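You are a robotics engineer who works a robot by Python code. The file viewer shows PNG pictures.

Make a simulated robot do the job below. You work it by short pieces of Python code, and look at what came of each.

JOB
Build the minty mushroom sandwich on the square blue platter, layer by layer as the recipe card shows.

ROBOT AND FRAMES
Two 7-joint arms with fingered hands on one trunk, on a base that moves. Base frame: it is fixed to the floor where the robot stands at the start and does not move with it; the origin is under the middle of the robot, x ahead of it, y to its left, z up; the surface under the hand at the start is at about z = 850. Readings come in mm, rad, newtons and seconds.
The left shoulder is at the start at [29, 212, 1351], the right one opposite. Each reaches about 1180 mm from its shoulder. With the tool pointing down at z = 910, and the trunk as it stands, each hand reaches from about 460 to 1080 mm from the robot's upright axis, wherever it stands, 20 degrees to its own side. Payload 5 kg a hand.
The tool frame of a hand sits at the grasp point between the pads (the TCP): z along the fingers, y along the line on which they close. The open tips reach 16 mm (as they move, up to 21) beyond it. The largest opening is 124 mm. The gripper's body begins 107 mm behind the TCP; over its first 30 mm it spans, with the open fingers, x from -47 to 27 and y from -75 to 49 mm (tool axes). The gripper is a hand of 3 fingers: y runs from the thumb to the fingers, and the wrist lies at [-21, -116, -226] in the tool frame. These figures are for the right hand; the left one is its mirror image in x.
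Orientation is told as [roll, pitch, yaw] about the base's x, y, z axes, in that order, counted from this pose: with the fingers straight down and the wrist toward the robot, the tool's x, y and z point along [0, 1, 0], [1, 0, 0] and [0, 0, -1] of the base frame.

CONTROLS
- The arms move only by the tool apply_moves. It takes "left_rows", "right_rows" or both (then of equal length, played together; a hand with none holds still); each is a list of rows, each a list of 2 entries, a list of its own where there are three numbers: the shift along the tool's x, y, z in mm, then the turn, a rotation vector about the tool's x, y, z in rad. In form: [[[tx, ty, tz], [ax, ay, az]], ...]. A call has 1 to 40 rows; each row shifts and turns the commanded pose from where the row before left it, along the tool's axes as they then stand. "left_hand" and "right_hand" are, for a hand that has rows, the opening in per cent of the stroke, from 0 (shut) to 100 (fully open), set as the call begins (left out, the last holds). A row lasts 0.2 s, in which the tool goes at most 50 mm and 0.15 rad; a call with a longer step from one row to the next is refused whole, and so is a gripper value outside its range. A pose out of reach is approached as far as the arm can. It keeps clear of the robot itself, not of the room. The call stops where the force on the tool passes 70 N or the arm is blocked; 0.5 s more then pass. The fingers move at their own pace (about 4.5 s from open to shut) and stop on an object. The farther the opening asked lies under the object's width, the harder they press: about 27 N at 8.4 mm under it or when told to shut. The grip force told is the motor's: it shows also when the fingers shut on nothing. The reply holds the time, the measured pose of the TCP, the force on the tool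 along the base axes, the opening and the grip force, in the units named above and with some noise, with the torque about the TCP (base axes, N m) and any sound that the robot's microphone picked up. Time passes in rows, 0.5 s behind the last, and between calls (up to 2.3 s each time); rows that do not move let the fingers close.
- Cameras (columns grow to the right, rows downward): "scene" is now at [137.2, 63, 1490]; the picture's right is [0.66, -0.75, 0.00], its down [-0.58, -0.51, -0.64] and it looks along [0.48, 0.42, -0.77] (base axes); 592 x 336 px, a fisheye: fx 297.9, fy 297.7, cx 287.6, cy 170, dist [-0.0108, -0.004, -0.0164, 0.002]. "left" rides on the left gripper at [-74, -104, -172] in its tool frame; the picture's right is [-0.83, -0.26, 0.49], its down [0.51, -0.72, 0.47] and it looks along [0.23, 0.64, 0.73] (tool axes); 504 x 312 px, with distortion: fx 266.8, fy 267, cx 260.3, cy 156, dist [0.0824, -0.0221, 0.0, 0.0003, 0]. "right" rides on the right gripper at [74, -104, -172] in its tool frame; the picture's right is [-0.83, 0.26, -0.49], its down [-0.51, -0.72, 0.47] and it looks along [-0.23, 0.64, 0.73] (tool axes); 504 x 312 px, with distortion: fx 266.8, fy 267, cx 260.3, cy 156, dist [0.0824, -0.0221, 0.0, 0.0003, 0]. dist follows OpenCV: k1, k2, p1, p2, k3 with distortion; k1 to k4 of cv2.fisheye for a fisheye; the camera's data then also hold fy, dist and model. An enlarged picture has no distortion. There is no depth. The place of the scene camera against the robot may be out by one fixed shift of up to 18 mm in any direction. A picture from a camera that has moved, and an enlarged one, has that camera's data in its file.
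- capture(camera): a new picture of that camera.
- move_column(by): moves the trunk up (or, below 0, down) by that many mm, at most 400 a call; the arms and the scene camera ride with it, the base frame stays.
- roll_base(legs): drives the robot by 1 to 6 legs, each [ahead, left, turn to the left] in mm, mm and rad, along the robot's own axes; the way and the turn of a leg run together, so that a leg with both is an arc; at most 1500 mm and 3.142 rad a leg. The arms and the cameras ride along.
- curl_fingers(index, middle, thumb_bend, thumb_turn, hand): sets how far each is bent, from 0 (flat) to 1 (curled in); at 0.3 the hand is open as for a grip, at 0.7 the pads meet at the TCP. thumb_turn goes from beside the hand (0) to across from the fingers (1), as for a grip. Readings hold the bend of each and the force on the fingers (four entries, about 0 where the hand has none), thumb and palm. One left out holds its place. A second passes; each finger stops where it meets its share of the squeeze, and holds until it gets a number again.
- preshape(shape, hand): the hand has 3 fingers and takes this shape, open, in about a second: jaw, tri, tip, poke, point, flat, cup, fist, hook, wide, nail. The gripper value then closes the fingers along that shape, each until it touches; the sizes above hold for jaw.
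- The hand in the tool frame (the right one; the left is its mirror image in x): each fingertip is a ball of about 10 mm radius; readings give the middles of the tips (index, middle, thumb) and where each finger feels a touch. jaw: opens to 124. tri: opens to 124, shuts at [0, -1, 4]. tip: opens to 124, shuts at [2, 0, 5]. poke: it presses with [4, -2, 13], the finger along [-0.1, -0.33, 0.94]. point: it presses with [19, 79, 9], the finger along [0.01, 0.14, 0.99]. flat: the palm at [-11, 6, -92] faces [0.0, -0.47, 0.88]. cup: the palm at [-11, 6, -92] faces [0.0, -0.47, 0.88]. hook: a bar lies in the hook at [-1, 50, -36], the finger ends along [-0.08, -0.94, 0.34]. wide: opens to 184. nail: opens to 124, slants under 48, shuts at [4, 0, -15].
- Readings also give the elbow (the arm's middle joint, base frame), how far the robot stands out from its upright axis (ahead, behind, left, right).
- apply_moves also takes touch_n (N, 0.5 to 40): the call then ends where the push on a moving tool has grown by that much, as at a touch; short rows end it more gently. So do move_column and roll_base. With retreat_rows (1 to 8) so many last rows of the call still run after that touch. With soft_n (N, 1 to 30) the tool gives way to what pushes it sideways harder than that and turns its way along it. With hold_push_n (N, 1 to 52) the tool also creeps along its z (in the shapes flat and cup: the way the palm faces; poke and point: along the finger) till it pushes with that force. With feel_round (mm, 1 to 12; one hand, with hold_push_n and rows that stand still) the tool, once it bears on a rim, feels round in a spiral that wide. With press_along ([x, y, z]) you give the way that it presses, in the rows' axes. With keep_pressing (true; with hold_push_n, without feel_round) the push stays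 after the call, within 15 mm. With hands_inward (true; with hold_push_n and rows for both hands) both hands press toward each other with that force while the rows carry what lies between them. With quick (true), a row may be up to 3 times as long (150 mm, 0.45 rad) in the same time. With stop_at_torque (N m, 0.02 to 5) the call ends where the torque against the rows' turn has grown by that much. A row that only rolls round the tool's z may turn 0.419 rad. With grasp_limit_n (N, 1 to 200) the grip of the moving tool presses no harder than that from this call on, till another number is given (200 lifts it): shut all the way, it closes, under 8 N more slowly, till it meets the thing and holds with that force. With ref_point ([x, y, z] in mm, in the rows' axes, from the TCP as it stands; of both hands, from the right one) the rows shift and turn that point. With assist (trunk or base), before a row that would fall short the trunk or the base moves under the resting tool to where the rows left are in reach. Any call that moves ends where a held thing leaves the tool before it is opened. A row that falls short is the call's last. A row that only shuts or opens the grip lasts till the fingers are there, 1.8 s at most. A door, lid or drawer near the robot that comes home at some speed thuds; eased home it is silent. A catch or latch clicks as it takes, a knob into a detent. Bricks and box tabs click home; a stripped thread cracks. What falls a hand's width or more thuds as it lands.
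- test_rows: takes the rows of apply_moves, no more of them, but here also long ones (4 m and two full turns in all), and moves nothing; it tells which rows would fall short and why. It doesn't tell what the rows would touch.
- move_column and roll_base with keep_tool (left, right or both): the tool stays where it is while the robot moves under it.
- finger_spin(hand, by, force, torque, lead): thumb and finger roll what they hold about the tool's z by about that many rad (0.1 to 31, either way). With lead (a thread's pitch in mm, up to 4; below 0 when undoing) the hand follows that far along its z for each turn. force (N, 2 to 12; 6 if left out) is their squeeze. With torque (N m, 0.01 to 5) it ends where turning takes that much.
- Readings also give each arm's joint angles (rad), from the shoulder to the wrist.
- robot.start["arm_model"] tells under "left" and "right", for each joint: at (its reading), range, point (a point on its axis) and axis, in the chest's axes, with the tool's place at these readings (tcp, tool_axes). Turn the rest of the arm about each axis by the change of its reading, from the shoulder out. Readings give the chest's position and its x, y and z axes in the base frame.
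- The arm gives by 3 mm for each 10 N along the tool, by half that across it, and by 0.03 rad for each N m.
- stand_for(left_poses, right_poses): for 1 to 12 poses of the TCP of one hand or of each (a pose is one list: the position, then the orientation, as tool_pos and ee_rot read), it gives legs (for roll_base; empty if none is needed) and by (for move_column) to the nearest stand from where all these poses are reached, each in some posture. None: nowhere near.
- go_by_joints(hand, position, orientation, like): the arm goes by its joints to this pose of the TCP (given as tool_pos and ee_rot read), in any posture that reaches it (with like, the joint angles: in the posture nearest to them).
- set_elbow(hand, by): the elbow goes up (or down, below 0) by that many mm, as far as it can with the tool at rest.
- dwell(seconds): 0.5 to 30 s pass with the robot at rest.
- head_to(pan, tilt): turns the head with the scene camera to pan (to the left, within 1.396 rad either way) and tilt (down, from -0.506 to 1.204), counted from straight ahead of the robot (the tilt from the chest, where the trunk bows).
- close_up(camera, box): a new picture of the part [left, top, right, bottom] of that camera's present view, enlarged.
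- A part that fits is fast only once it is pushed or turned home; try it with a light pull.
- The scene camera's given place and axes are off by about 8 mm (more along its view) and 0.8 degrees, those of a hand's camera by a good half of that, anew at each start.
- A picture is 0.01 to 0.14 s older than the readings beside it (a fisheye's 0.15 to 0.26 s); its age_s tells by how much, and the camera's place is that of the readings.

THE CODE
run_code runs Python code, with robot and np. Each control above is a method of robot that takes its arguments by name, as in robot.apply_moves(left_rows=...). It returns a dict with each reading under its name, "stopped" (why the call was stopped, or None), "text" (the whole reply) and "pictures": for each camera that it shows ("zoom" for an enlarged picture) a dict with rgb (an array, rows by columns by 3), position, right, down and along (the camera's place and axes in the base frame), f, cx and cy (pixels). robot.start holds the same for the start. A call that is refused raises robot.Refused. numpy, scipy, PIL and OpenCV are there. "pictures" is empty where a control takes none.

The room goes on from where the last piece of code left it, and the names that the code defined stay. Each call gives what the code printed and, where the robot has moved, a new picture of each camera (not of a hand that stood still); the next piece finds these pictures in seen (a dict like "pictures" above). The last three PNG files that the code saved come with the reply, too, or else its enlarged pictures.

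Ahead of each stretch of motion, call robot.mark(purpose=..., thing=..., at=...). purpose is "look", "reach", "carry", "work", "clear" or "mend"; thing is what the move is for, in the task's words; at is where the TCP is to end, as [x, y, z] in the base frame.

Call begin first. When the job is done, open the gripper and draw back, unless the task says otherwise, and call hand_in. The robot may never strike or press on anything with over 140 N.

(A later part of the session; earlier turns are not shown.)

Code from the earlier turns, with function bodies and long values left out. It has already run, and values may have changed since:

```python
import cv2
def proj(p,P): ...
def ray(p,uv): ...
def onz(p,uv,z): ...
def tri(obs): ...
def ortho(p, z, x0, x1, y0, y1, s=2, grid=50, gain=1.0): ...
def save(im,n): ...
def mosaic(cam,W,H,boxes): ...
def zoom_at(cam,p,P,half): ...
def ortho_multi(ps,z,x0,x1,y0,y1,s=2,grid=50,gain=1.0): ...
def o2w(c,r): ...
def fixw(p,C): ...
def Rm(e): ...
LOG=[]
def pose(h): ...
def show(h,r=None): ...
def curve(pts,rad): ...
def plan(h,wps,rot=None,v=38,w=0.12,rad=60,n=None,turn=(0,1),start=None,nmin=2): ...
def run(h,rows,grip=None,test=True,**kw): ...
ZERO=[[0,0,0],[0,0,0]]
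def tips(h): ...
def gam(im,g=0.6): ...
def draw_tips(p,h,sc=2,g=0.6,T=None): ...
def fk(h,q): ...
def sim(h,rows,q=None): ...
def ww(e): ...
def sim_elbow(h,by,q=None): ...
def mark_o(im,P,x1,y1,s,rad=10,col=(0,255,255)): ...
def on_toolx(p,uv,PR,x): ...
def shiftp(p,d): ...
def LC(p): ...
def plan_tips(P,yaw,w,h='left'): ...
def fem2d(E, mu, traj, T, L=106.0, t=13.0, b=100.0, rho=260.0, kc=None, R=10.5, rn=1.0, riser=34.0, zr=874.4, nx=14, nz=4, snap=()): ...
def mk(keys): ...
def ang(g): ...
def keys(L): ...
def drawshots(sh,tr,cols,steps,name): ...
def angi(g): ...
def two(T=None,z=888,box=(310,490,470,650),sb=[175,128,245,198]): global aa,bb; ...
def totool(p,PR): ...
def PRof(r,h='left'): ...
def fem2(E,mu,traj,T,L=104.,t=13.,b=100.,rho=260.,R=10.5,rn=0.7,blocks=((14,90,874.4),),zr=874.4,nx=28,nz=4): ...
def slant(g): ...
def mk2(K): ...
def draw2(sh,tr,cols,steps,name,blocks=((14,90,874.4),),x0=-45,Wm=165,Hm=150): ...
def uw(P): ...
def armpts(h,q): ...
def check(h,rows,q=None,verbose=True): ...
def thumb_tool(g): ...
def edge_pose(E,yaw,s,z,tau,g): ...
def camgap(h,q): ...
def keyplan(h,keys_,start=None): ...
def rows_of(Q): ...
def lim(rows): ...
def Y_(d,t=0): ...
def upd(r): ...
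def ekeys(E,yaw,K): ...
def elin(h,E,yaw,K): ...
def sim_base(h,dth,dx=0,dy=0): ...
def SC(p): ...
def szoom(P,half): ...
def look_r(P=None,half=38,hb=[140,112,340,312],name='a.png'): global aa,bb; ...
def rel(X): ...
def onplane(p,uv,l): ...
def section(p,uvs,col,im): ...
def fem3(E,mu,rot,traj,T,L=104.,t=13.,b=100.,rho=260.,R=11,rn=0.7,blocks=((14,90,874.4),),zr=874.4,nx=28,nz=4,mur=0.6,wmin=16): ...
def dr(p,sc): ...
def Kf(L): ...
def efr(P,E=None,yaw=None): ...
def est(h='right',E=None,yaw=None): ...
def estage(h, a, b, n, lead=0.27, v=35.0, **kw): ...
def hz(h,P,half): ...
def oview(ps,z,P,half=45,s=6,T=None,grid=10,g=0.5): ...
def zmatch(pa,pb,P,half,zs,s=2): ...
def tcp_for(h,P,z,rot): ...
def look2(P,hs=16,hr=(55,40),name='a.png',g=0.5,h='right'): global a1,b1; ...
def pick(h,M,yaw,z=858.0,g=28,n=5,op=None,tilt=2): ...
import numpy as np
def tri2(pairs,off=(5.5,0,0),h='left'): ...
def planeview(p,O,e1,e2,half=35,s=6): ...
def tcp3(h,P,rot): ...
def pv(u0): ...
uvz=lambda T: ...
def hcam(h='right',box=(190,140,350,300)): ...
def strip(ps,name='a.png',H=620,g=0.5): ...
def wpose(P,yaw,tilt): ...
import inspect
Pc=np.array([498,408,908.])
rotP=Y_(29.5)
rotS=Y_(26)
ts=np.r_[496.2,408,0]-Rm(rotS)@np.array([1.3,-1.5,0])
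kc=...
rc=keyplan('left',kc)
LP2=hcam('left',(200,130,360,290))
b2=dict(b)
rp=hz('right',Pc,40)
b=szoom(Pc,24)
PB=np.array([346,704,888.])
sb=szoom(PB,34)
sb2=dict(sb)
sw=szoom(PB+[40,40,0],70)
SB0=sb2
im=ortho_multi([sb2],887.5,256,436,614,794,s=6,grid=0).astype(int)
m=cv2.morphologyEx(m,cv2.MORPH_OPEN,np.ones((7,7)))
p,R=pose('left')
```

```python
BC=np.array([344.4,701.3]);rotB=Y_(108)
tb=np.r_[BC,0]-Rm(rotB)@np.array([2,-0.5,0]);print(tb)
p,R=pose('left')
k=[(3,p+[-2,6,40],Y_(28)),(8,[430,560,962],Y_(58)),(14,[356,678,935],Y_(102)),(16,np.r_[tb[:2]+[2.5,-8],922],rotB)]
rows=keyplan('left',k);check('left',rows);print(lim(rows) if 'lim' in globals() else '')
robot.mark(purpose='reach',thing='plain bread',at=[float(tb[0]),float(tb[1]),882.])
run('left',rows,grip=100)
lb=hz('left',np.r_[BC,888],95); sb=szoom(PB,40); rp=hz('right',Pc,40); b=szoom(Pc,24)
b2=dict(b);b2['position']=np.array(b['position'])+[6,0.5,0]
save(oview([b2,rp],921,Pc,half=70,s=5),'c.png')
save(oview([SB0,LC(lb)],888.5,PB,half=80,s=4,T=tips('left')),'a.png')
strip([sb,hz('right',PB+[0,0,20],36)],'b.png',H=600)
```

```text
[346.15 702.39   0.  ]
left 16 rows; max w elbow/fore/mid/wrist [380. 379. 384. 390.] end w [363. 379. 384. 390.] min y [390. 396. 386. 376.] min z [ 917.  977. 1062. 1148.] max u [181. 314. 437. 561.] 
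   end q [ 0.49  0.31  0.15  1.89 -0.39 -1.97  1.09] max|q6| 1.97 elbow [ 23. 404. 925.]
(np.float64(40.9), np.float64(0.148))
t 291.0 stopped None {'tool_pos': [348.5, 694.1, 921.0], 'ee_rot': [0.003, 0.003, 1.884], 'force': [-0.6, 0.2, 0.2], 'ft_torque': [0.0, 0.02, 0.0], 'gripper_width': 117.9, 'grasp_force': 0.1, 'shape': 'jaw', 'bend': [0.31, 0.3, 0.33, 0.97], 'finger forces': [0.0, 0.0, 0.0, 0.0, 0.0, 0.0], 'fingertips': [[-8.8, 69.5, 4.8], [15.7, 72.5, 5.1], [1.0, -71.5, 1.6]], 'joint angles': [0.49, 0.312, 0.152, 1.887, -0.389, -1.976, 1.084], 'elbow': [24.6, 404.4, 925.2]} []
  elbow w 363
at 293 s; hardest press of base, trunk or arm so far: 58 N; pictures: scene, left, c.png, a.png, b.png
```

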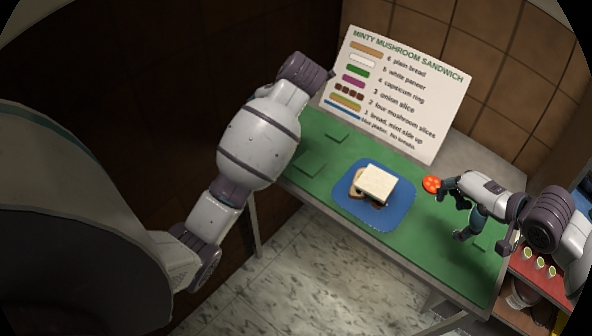

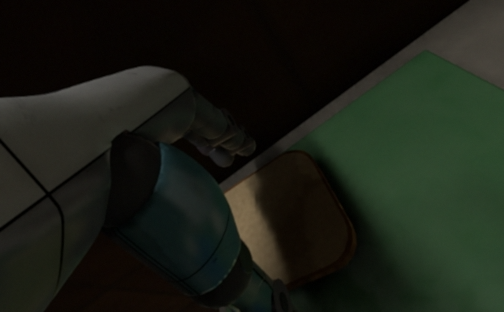

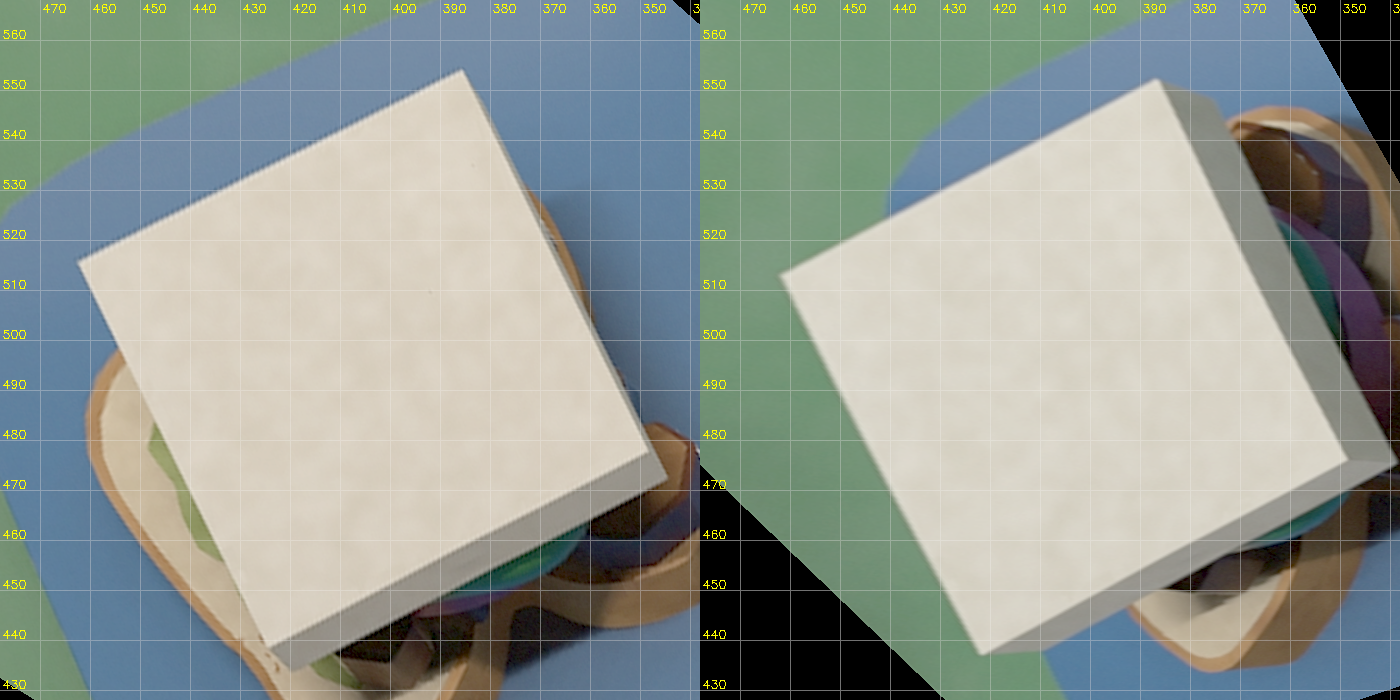

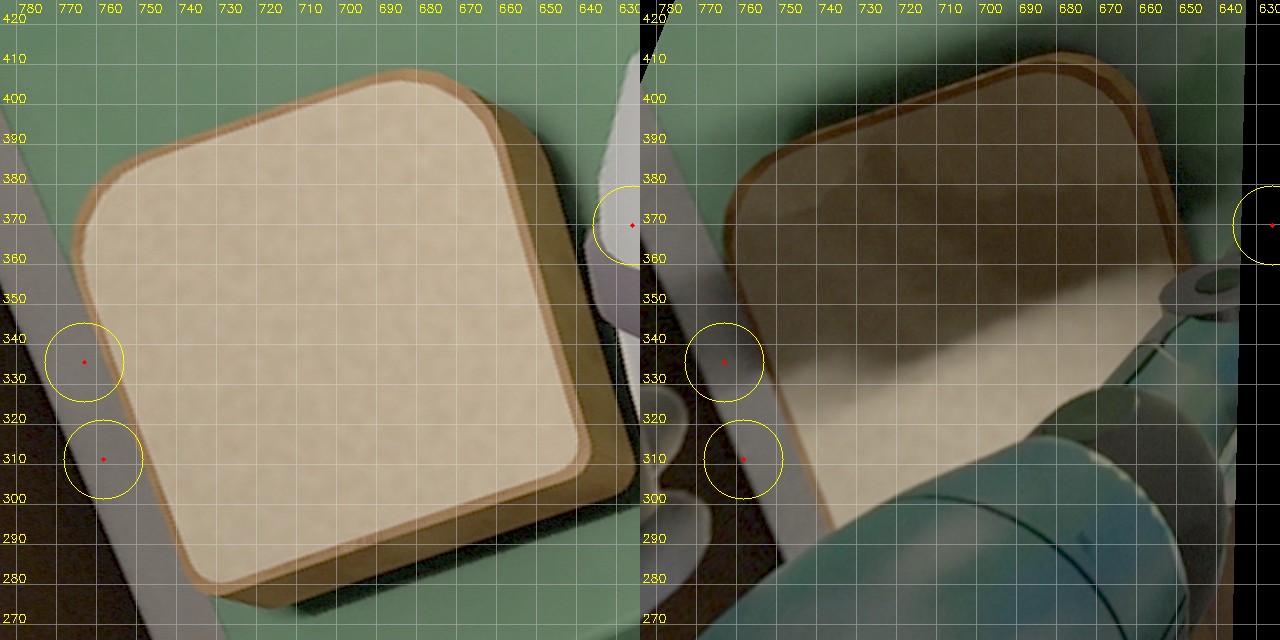

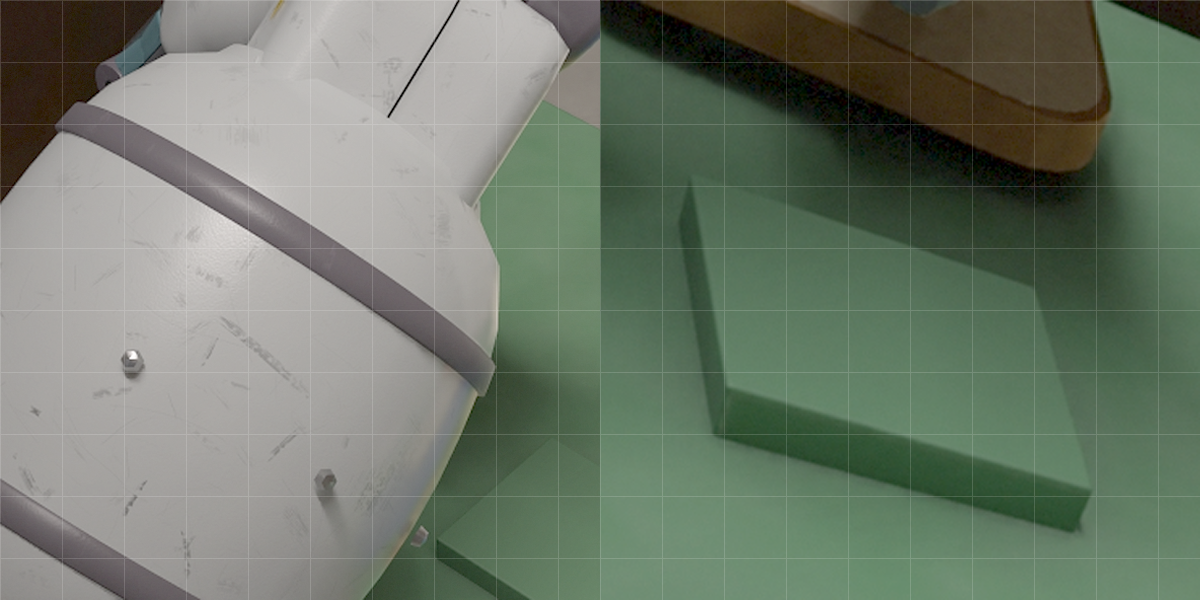

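```python
LB0=lb
q=LC(lb);A=draw_tips(q,'left',sc=2,g=0.4)
save(A,'a.png')
e1=np.array([0.95,0.312,0]);e2=np.array([-0.312,0.95,0])
def bview(p,z,half=75,s=5,O=None,g=0.45):
    O=np.r_[BC,z] if O is None else np.r_[O[:2],z]
    a=half-np.arange(2*half*s)/s;A,B=np.meshgrid(a,a,indexing='ij');P=O+A[...,None]*e1+B[...,None]*e2
    uv=proj(p,P).astype(np.float32);im=np.ascontiguousarray(gam(cv2.remap(p['rgb'],uv[...,0],uv[...,1],cv2.INTER_CUBIC),g));ov=im.copy()
    for k in range(-70,71,10):
        c=int((half-k)*s);cv2.line(ov,(0,c),(2*half*s,c),(255,255,255),1);cv2.line(ov,(c,0),(c,2*half*s),(255,255,255),1);cv2.putText(im,str(k),(2,c-2),0,0.4,(255,255,0),1);cv2.putText(im,str(k),(c+2,12),0,0.4,(255,255,0),1)
    return cv2.addWeighted(ov,0.2,im,0.8,0)
rb=hz('right',PB+[0,0,20],36)
save(np.hstack([bview(q,888.5),bview(rb,888.5)]),'b.png')
```

```text
at 295 s; hardest press of base, trunk or arm so far: 58 N; pictures: a.png, b.png
```

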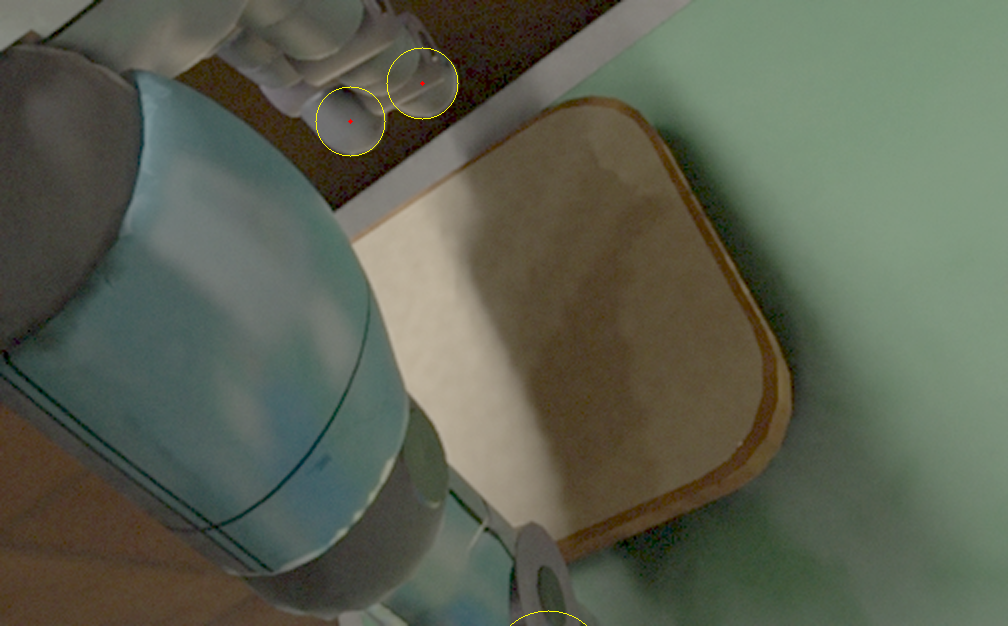

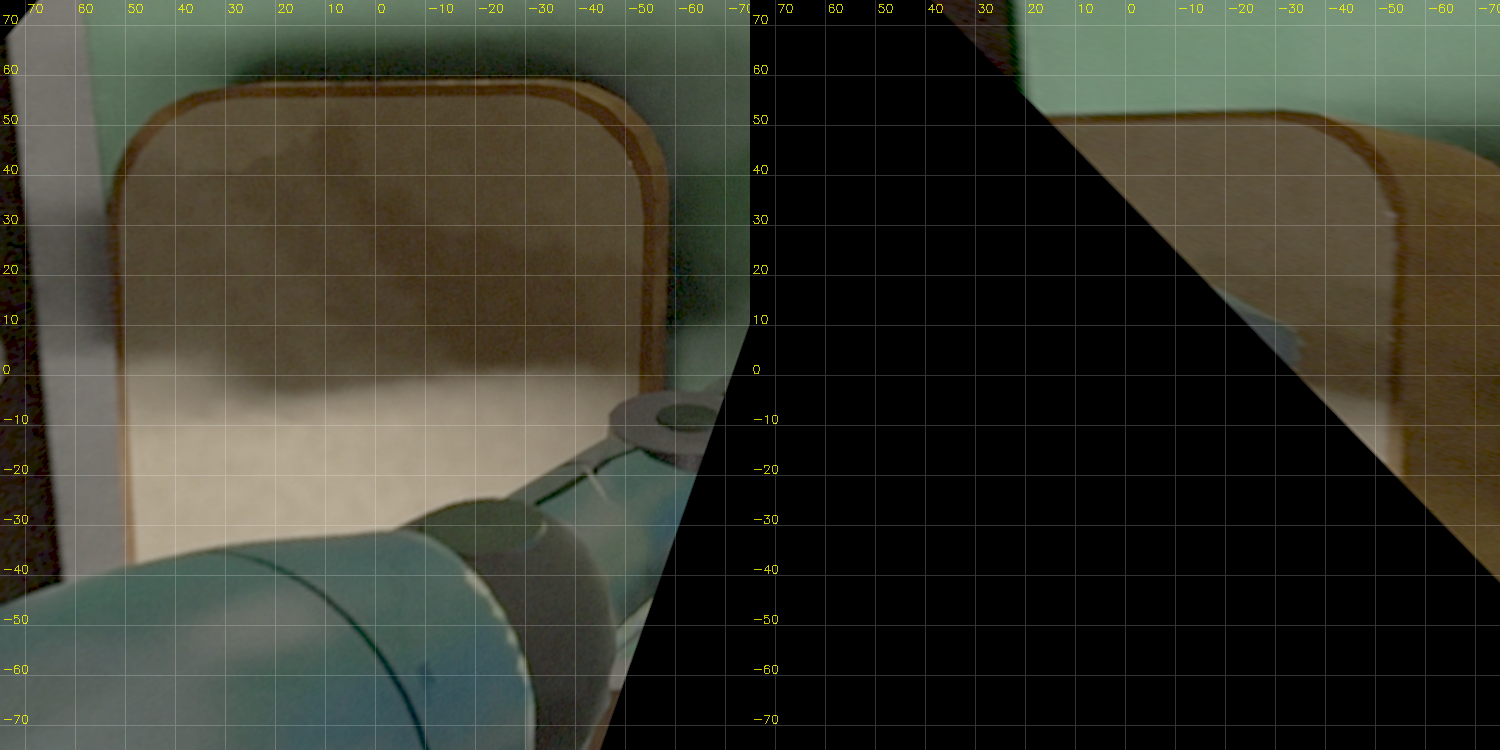

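```python
BC2=BC+2*e1[:2]-1.2*e2[:2]
tb=np.r_[BC2,0]-Rm(rotB)@np.array([2,-1,0]);tb[2]=881;print(tb)
rows=keyplan('left',[(2,tb+[0,0,26],rotB),(5,tb,rotB)])
run('left',rows)
LBa=hcam('left',(200,130,380,310))
save(np.hstack([bview(LC(LBa),888),cv2.resize(gam(hz('right',PB+[0,0,20],36)['rgb'],0.4),(1200,750))[:,300:1050]]),'b.png')
```

```text
[348.27 702.35 881.  ]
t 298.2 stopped None {'tool_pos': [350.6, 704.0, 881.8], 'ee_rot': [0.005, 0.001, 1.884], 'force': [0.7, -0.5, -0.3], 'ft_torque': [-0.01, 0.01, 0.02], 'gripper_width': 117.7, 'grasp_force': 0.1, 'shape': 'jaw', 'bend': [0.31, 0.3, 0.33, 0.97], 'finger forces': [0.1, 0.0, 0.0, 0.0, 0.0, 0.0], 'fingertips': [[-8.8, 69.5, 4.8], [15.7, 72.5, 5.1], [1.0, -71.5, 1.6]], 'joint angles': [0.463, 0.297, 0.161, 1.826, -0.391, -1.89, 1.115], 'elbow': [14.6, 391.3, 917.6]} []
  elbow w 354
at 299 s; hardest press of base, trunk or arm so far: 58 N; pictures: scene, left, b.png
```

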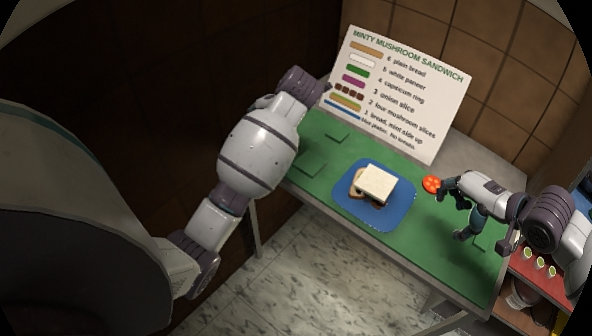

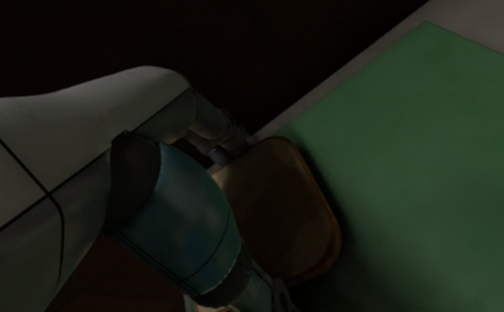

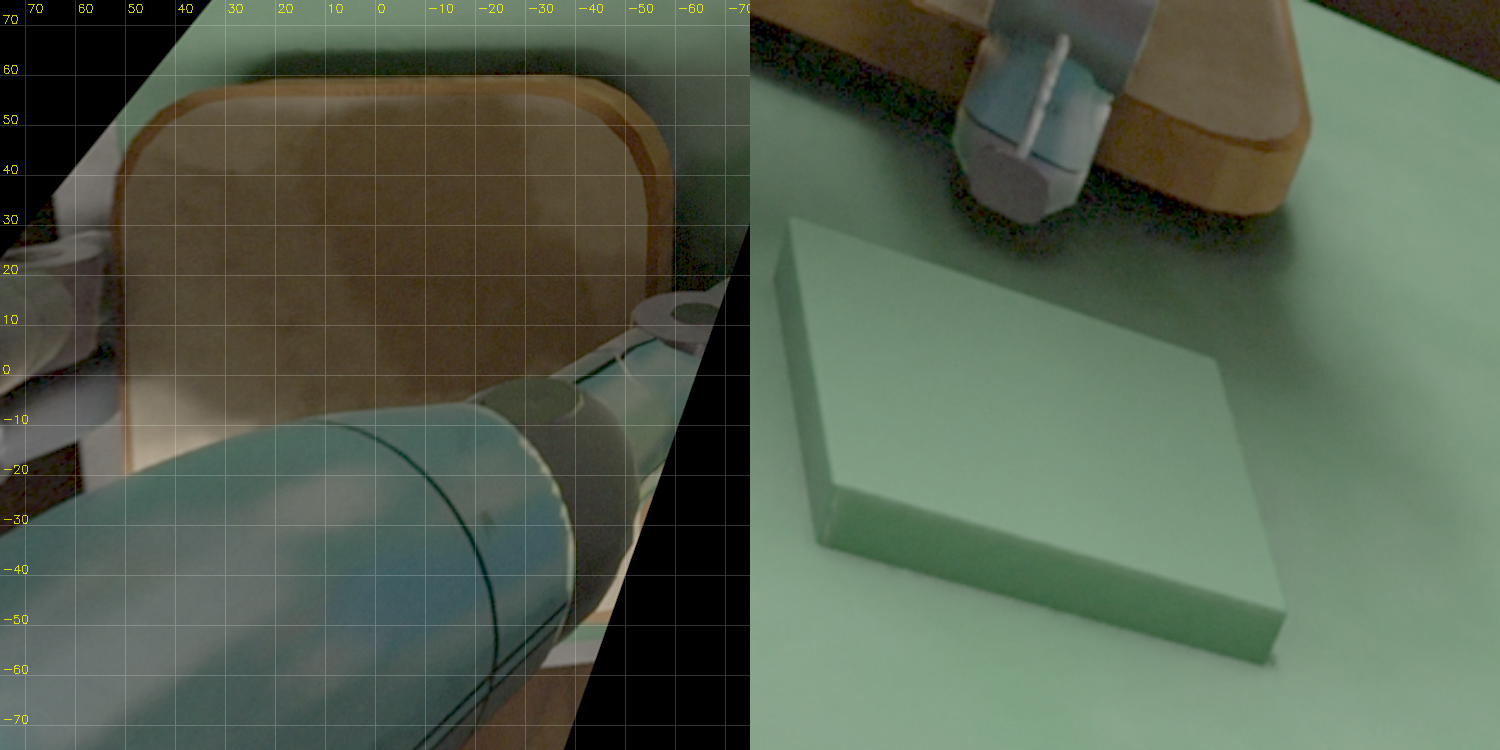

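```python
run('left',[[[2,-0.5,1.5],[0,0,0]]]+[ZERO]*4,grip=100.5/1.24,grasp_limit_n=6)
print(tips('left'))
LBb=hcam('left',(200,130,380,310));RBb=hz('right',PB+[0,0,20],26)
strip([LBa,LBb,RBb],'b.png',H=500,g=0.4)
```

```text
t 302.0 stopped None {'tool_pos': [348.5, 703.4, 880.0], 'ee_rot': [0.003, 0.001, 1.884], 'force': [-0.8, 0.1, -0.9], 'mean force': [0.34, -0.01, -0.1], 'ft_torque': [0.0, 0.02, 0.0], 'gripper_width': 102.2, 'grasp_force': 5.8, 'shape': 'jaw', 'bend': [0.38, 0.37, 0.38, 0.99], 'finger forces': [0.0, 0.0, 0.1, 0.0, 0.1, 0.0], 'fingertips': [[-8.6, 58.5, 5.4], [16.7, 60.0, 5.2], [-0.7, -54.9, 4.8]], 'joint angles': [0.457, 0.295, 0.162, 1.829, -0.391, -1.888, 1.117], 'elbow': [14.9, 392.5, 916.3]} []
  elbow w 355
[[338.64 761.69 874.52]
 [314.11 755.33 874.79]
 [366.07 651.38 875.25]]
at 302 s; hardest press of base, trunk or arm so far: 58 N; pictures: scene, left, b.png
```

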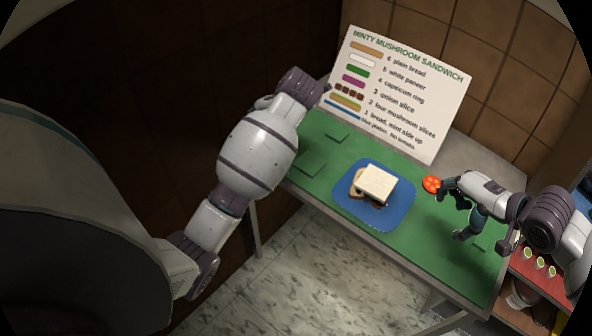

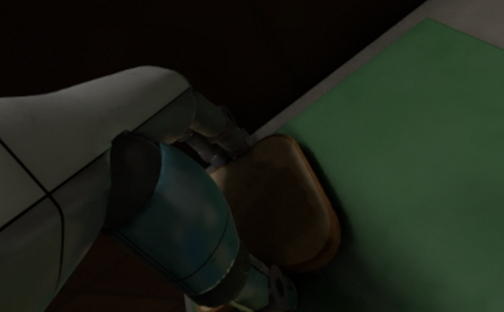

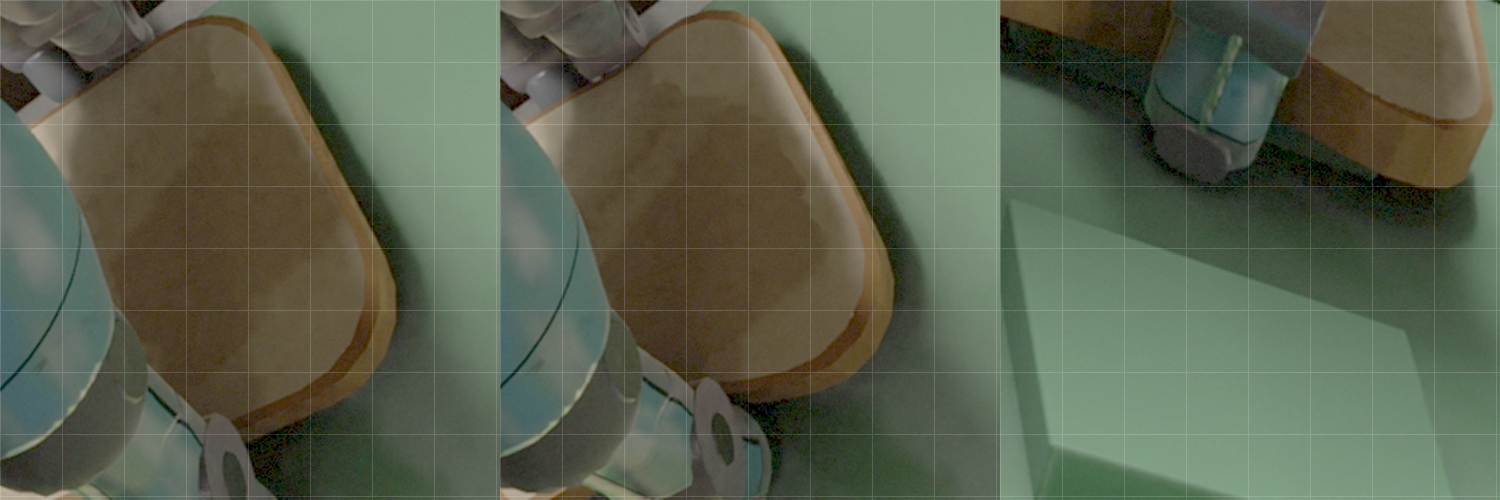

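```python
robot.mark(purpose='carry',thing='plain bread',at=[497,408,929])
run('left',[[[0,0,-7],[0,0,0]],[[0,0,-8],[0,0,0]]],test=False)
LBc=hcam('left',(200,130,380,310));RBc=hz('right',PB+[0,0,20],26)
strip([LBb,LBc,RBc],'b.png',H=500,g=0.4)
```

```text
t 302.9 stopped None {'tool_pos': [348.7, 703.4, 895.8], 'ee_rot': [0.003, 0.001, 1.884], 'force': [-0.2, -0.5, 0.0], 'ft_torque': [0.0, -0.03, -0.02], 'gripper_width': 94.8, 'grasp_force': 1.2, 'shape': 'jaw', 'bend': [0.39, 0.39, 0.4, 0.99], 'finger forces': [0.1, 0.0, 0.0, 0.0, 0.0, 0.1], 'fingertips': [[-8.7, 58.5, 5.0], [16.1, 58.2, 5.5], [-0.3, -57.2, 4.1]], 'joint angles': [0.471, 0.311, 0.157, 1.848, -0.382, -1.92, 1.11], 'elbow': [16.8, 400.7, 919.8]} []
  elbow w 362
at 303 s; hardest press of base, trunk or arm so far: 58 N; pictures: scene, left, b.png
```

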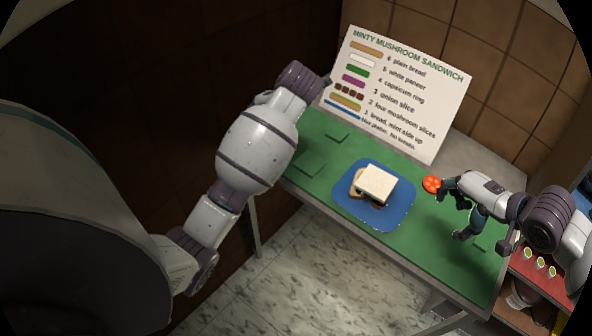

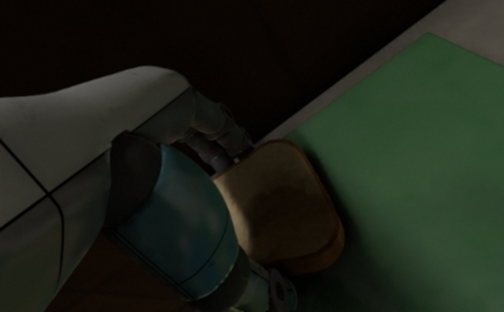

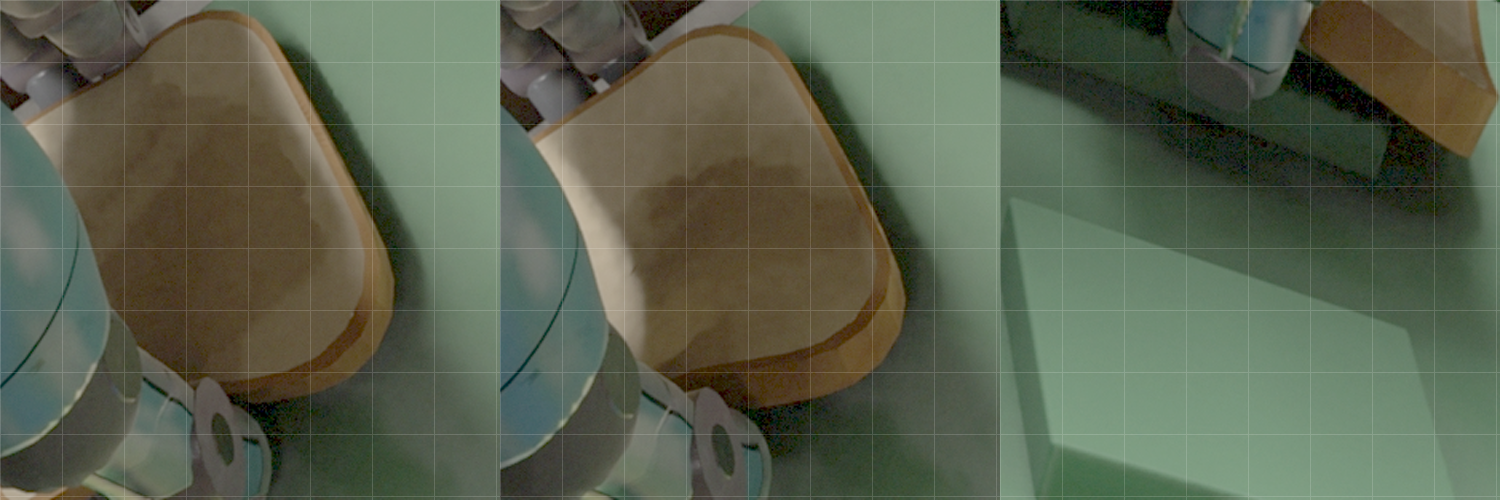

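```python
run('left',[[[0,0,-7],[0,0,0]],[[0,0,-7],[0,0,0]]],test=False)
LBd=hcam('left',(200,130,380,310));RBd=hz('right',PB+[0,0,20],26)
strip([LBc,LBd,RBd],'b.png',H=500,g=0.4)
```

```text
t 304.0 stopped stopped in row 2 (left hand): the held thing left the tool; the commanded pose is now the measured one {'tool_pos': [348.9, 703.3, 907.5], 'ee_rot': [0.005, 0.001, 1.884], 'force': [-0.1, 0.0, 0.3], 'ft_torque': [0.0, 0.01, 0.02], 'gripper_width': 100.6, 'grasp_force': 0.0, 'shape': 'jaw', 'bend': [0.38, 0.38, 0.38, 0.98], 'finger forces': [0.0, 0.1, 0.0, 0.0, 0.0, 0.0], 'fingertips': [[-7.4, 58.9, 5.0], [15.9, 60.1, 4.9], [-0.7, -61.2, 4.0]], 'joint angles': [0.485, 0.316, 0.157, 1.864, -0.382, -1.946, 1.093], 'elbow': [24.5, 405.3, 924.5]} []
  elbow w 363
at 304 s; hardest press of base, trunk or arm so far: 58 N; pictures: scene, left, b.png
```

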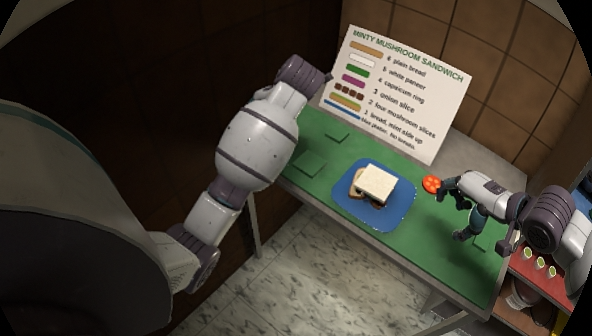

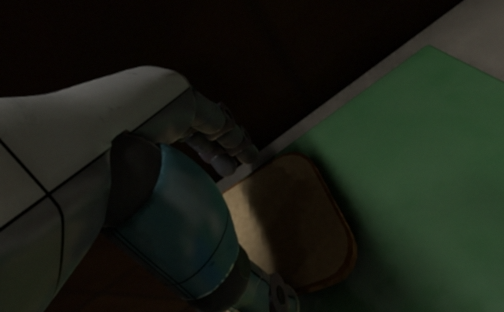

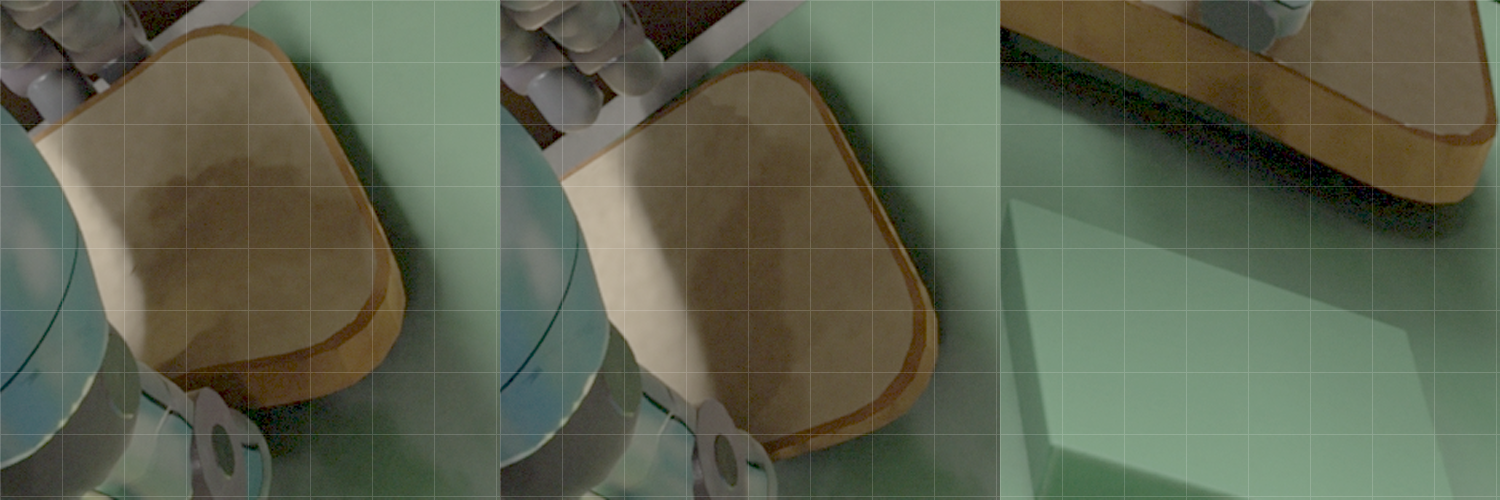

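```python
def logstrip(idx,cam,box,sc=2.6,g=0.55):
    o=[]
    for i in idx:
        im=LOG[i]['pictures'][cam]['rgb'][box[1]:box[3],box[0]:box[2]]
        im=np.ascontiguousarray(cv2.resize(gam(im,g),None,fx=sc,fy=sc,interpolation=cv2.INTER_CUBIC));cv2.putText(im,str(LOG[i]['t']),(5,20),0,0.6,(255,255,0),2);o.append(im)
    return np.hstack(o)
print([ (i,LOG[i]['t']) for i in range(0,60)])
save(np.vstack([logstrip([15,16,17],'left',(180,120,380,312),2.5),logstrip([15,16,17],'scene',(262,112,362,208),5)]),'a.png')
save(np.hstack([bview(LC(LBd),888),bview(LC(LBa),888)]),'b.png')
```

```text
[(0, 1.9), (1, 3.8), (2, 8.5), (3, 9.6), (4, 22.9), (5, 24.3), (6, 28.7), (7, 33.8), (8, 36.9), (9, 38.4), (10, 40.4), (11, 43.9), (12, 49.3), (13, 50.8), (14, 52.9), (15, 54.8), (16, 56.5), (17, 57.6), (18, 60.0), (19, 60.7), (20, 63.2), (21, 67.1), (22, 73.6), (23, 75.8), (24, 77.5), (25, 79.0), (26, 80.3), (27, 81.9), (28, 85.8), (29, 92.0), (30, 93.6), (31, 97.4), (32, 100.3), (33, 101.6), (34, 103.0), (35, 104.3), (36, 105.6), (37, 107.6), (38, 108.3), (39, 112.0), (40, 112.7), (41, 114.0), (42, 115.7), (43, 117.0), (44, 117.9), (45, 118.8), (46, 119.5), (47, 120.5), (48, 121.8), (49, 123.2), (50, 126.5), (51, 127.6), (52, 128.8), (53, 130.1), (54, 131.2), (55, 132.1), (56, 132.8), (57, 134.4), (58, 138.1), (59, 140.8)]
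Traceback (most recent call last):
  File "code169", line 8, in <module>
    save(np.vstack([logstrip([15,16,17],'left',(180,120,380,312),2.5),logstrip([15,16,17],'scene',(262,112,362,208),5)]),'a.png')
                    ~~~~~~~~^^^^^^^^^^^^^^^^^^^^^^^^^^^^^^^^^^^^^^^^^
  File "code169", line 4, in logstrip
    im=LOG[i]['pictures'][cam]['rgb'][box[1]:box[3],box[0]:box[2]]
       ~~~~~~~~~~~~~~~~~~^^^^^
KeyError: 'left'
at 304 s; hardest press of base, trunk or arm so far: 58 N; pictures: none, as the robot has not moved
```

```python
save(np.hstack([bview(LC(LBd),888),bview(LC(LBa),888)]),'b.png')
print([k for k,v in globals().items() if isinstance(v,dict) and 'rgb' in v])
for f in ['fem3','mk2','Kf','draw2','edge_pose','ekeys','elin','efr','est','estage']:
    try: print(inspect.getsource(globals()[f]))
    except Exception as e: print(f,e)
for i in range(39,80):
    r=LOG[i];h='right';print(r['t'],r[h+'_tool_pos'],np.round(np.degrees(r[h+'_ee_rot'])),r[h+'_gripper_width'],r[h+'_grasp_force'],r.get(h+'_shape'),r['stopped'])
A=np.hstack([cv2.resize(gam(q['rgb'],0.4),(750,750),interpolation=cv2.INTER_CUBIC) for q in [LBb,LBc]]) if LBb['rgb'].shape[0]==LBb['rgb'].shape[1] else None
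strip([LBb,LBc],'a.png',H=750,g=0.38)
```

```text
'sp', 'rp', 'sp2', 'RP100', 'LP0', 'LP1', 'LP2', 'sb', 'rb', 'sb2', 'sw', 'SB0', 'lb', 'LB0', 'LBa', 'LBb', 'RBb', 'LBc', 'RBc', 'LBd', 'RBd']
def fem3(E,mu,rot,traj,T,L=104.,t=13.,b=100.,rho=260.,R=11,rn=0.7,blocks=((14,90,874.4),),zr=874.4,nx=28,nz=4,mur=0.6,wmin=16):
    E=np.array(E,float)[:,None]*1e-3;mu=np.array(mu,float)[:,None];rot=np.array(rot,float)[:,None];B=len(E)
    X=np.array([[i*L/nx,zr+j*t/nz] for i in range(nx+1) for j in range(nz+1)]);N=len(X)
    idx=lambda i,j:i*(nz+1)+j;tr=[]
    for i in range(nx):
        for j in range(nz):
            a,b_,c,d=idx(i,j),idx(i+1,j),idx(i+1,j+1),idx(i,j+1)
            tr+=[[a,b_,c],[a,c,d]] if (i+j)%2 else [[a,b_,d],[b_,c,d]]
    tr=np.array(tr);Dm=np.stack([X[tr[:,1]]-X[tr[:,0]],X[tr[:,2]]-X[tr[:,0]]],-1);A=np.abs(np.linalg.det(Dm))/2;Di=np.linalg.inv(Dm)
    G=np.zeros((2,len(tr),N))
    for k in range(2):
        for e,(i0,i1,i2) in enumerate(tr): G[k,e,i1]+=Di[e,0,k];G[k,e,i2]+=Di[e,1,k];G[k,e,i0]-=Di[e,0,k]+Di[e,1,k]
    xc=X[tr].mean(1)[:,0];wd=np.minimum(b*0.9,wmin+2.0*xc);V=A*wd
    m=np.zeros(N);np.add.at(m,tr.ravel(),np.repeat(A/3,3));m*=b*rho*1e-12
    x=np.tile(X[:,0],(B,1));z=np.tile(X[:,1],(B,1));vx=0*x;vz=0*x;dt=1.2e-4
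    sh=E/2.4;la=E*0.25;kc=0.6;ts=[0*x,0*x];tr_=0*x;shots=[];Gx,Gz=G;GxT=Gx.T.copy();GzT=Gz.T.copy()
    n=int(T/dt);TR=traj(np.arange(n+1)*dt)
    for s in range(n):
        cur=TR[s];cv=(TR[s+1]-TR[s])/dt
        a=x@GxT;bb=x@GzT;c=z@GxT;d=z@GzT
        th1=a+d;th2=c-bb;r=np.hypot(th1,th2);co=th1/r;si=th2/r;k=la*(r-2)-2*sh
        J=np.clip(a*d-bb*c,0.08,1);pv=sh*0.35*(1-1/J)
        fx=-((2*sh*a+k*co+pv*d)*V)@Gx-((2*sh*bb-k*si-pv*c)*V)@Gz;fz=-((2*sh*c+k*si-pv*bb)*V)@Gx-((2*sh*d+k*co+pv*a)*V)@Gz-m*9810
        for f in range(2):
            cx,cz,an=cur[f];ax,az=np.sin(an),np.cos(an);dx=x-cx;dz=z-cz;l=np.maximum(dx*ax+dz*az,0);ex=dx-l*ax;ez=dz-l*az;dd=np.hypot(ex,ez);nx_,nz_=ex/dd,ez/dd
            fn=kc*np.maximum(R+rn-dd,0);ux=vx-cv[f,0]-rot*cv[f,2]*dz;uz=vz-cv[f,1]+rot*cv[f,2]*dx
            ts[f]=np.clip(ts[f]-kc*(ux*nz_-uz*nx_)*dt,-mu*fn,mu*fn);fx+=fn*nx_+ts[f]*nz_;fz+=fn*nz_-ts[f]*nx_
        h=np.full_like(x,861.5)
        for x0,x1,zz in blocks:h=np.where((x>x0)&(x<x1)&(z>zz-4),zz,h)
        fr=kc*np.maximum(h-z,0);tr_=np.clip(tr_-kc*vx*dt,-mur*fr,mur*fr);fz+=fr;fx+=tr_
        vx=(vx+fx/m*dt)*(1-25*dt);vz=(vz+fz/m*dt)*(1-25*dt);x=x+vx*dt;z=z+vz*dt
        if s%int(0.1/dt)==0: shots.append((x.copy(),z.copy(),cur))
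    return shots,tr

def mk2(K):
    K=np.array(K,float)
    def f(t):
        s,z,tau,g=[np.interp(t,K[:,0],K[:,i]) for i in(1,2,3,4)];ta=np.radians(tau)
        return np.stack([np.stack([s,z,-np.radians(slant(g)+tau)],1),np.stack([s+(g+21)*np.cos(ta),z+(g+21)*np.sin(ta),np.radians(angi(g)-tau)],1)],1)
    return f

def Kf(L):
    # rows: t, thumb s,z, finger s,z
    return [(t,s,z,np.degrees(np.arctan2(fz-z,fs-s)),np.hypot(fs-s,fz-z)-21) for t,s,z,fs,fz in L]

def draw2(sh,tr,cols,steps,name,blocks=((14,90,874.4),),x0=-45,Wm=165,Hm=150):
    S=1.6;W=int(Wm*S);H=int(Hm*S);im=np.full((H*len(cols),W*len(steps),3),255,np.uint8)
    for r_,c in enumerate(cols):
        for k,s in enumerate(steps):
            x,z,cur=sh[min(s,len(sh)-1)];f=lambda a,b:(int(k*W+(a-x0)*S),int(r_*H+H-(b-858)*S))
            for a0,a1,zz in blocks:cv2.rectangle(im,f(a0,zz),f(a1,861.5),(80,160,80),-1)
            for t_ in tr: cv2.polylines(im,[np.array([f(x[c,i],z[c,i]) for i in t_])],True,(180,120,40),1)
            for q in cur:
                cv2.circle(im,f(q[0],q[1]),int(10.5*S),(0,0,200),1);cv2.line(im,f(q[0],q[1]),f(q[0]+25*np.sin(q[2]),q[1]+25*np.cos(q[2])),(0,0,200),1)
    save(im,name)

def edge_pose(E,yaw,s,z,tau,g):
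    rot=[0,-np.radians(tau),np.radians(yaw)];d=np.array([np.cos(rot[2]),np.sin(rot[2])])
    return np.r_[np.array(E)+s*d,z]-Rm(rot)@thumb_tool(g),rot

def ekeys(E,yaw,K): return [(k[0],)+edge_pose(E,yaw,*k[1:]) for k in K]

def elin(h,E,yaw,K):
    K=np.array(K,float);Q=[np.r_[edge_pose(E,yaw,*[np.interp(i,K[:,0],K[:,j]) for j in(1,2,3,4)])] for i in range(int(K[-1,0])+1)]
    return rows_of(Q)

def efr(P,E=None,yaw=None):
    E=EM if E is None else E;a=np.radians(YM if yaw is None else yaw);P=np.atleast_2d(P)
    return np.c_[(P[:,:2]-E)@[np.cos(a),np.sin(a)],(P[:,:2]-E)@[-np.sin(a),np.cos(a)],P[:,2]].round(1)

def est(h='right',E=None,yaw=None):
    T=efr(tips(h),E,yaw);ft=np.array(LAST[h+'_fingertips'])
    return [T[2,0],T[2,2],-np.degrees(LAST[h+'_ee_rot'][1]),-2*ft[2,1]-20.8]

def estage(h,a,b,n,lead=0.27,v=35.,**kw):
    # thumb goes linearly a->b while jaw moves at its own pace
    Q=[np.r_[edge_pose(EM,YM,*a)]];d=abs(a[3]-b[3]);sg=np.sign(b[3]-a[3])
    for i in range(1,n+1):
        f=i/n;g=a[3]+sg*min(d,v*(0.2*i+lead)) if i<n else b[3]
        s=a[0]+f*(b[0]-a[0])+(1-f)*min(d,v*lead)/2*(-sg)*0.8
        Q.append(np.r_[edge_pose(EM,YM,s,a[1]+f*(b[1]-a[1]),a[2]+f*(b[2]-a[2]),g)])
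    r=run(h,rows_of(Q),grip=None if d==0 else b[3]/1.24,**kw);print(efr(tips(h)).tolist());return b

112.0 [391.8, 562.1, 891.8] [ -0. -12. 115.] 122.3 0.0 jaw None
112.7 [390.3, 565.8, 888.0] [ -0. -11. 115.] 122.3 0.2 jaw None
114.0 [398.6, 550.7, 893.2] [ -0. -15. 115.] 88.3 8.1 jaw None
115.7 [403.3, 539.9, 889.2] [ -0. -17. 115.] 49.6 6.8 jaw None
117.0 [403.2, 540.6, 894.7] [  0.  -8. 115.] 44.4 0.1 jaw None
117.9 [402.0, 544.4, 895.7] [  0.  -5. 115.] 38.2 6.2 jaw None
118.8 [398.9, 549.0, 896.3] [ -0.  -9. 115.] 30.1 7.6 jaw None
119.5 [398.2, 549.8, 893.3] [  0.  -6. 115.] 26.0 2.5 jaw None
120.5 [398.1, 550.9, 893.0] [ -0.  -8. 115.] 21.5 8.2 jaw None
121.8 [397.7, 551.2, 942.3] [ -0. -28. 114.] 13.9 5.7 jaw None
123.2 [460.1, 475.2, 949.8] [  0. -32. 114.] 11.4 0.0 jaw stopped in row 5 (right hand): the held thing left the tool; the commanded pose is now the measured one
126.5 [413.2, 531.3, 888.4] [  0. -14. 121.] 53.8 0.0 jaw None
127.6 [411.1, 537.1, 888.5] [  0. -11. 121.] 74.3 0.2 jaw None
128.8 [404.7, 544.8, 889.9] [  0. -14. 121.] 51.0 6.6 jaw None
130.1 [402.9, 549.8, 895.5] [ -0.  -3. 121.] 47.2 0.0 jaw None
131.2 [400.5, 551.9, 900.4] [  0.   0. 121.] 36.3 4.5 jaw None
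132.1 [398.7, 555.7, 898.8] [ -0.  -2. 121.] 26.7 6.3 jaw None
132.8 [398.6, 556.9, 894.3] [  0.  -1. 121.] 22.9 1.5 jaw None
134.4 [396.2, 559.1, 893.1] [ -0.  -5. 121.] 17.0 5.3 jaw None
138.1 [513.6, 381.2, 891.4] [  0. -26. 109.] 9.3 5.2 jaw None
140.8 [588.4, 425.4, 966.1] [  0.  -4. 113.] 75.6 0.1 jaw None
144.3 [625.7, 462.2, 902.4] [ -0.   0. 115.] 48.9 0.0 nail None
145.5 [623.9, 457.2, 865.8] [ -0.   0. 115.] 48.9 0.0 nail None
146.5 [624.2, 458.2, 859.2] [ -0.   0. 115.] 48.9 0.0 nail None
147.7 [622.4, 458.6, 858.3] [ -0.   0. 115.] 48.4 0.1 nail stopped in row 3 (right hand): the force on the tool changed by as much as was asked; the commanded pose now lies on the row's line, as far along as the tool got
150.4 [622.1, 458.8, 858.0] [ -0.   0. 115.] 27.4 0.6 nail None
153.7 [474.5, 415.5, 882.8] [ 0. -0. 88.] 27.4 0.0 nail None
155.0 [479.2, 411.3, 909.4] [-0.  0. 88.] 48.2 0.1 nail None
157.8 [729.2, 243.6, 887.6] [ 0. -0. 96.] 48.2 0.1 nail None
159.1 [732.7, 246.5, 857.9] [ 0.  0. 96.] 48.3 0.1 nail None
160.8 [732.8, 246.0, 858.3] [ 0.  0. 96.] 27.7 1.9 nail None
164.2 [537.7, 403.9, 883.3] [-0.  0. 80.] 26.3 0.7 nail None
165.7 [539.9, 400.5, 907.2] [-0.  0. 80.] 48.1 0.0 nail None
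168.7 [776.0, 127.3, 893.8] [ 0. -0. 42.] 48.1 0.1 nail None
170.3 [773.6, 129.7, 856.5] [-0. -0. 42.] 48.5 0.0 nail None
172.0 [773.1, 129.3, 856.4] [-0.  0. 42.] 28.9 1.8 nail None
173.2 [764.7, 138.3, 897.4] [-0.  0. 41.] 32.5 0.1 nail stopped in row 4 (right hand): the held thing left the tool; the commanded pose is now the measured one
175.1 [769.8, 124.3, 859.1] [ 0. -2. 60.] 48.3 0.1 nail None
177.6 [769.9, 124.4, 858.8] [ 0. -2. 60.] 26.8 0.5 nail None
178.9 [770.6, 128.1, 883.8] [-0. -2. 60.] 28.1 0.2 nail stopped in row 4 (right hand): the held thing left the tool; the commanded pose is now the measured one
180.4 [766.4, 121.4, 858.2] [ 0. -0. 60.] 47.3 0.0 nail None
at 304 s; hardest press of base, trunk or arm so far: 58 N; pictures: b.png, a.png
```

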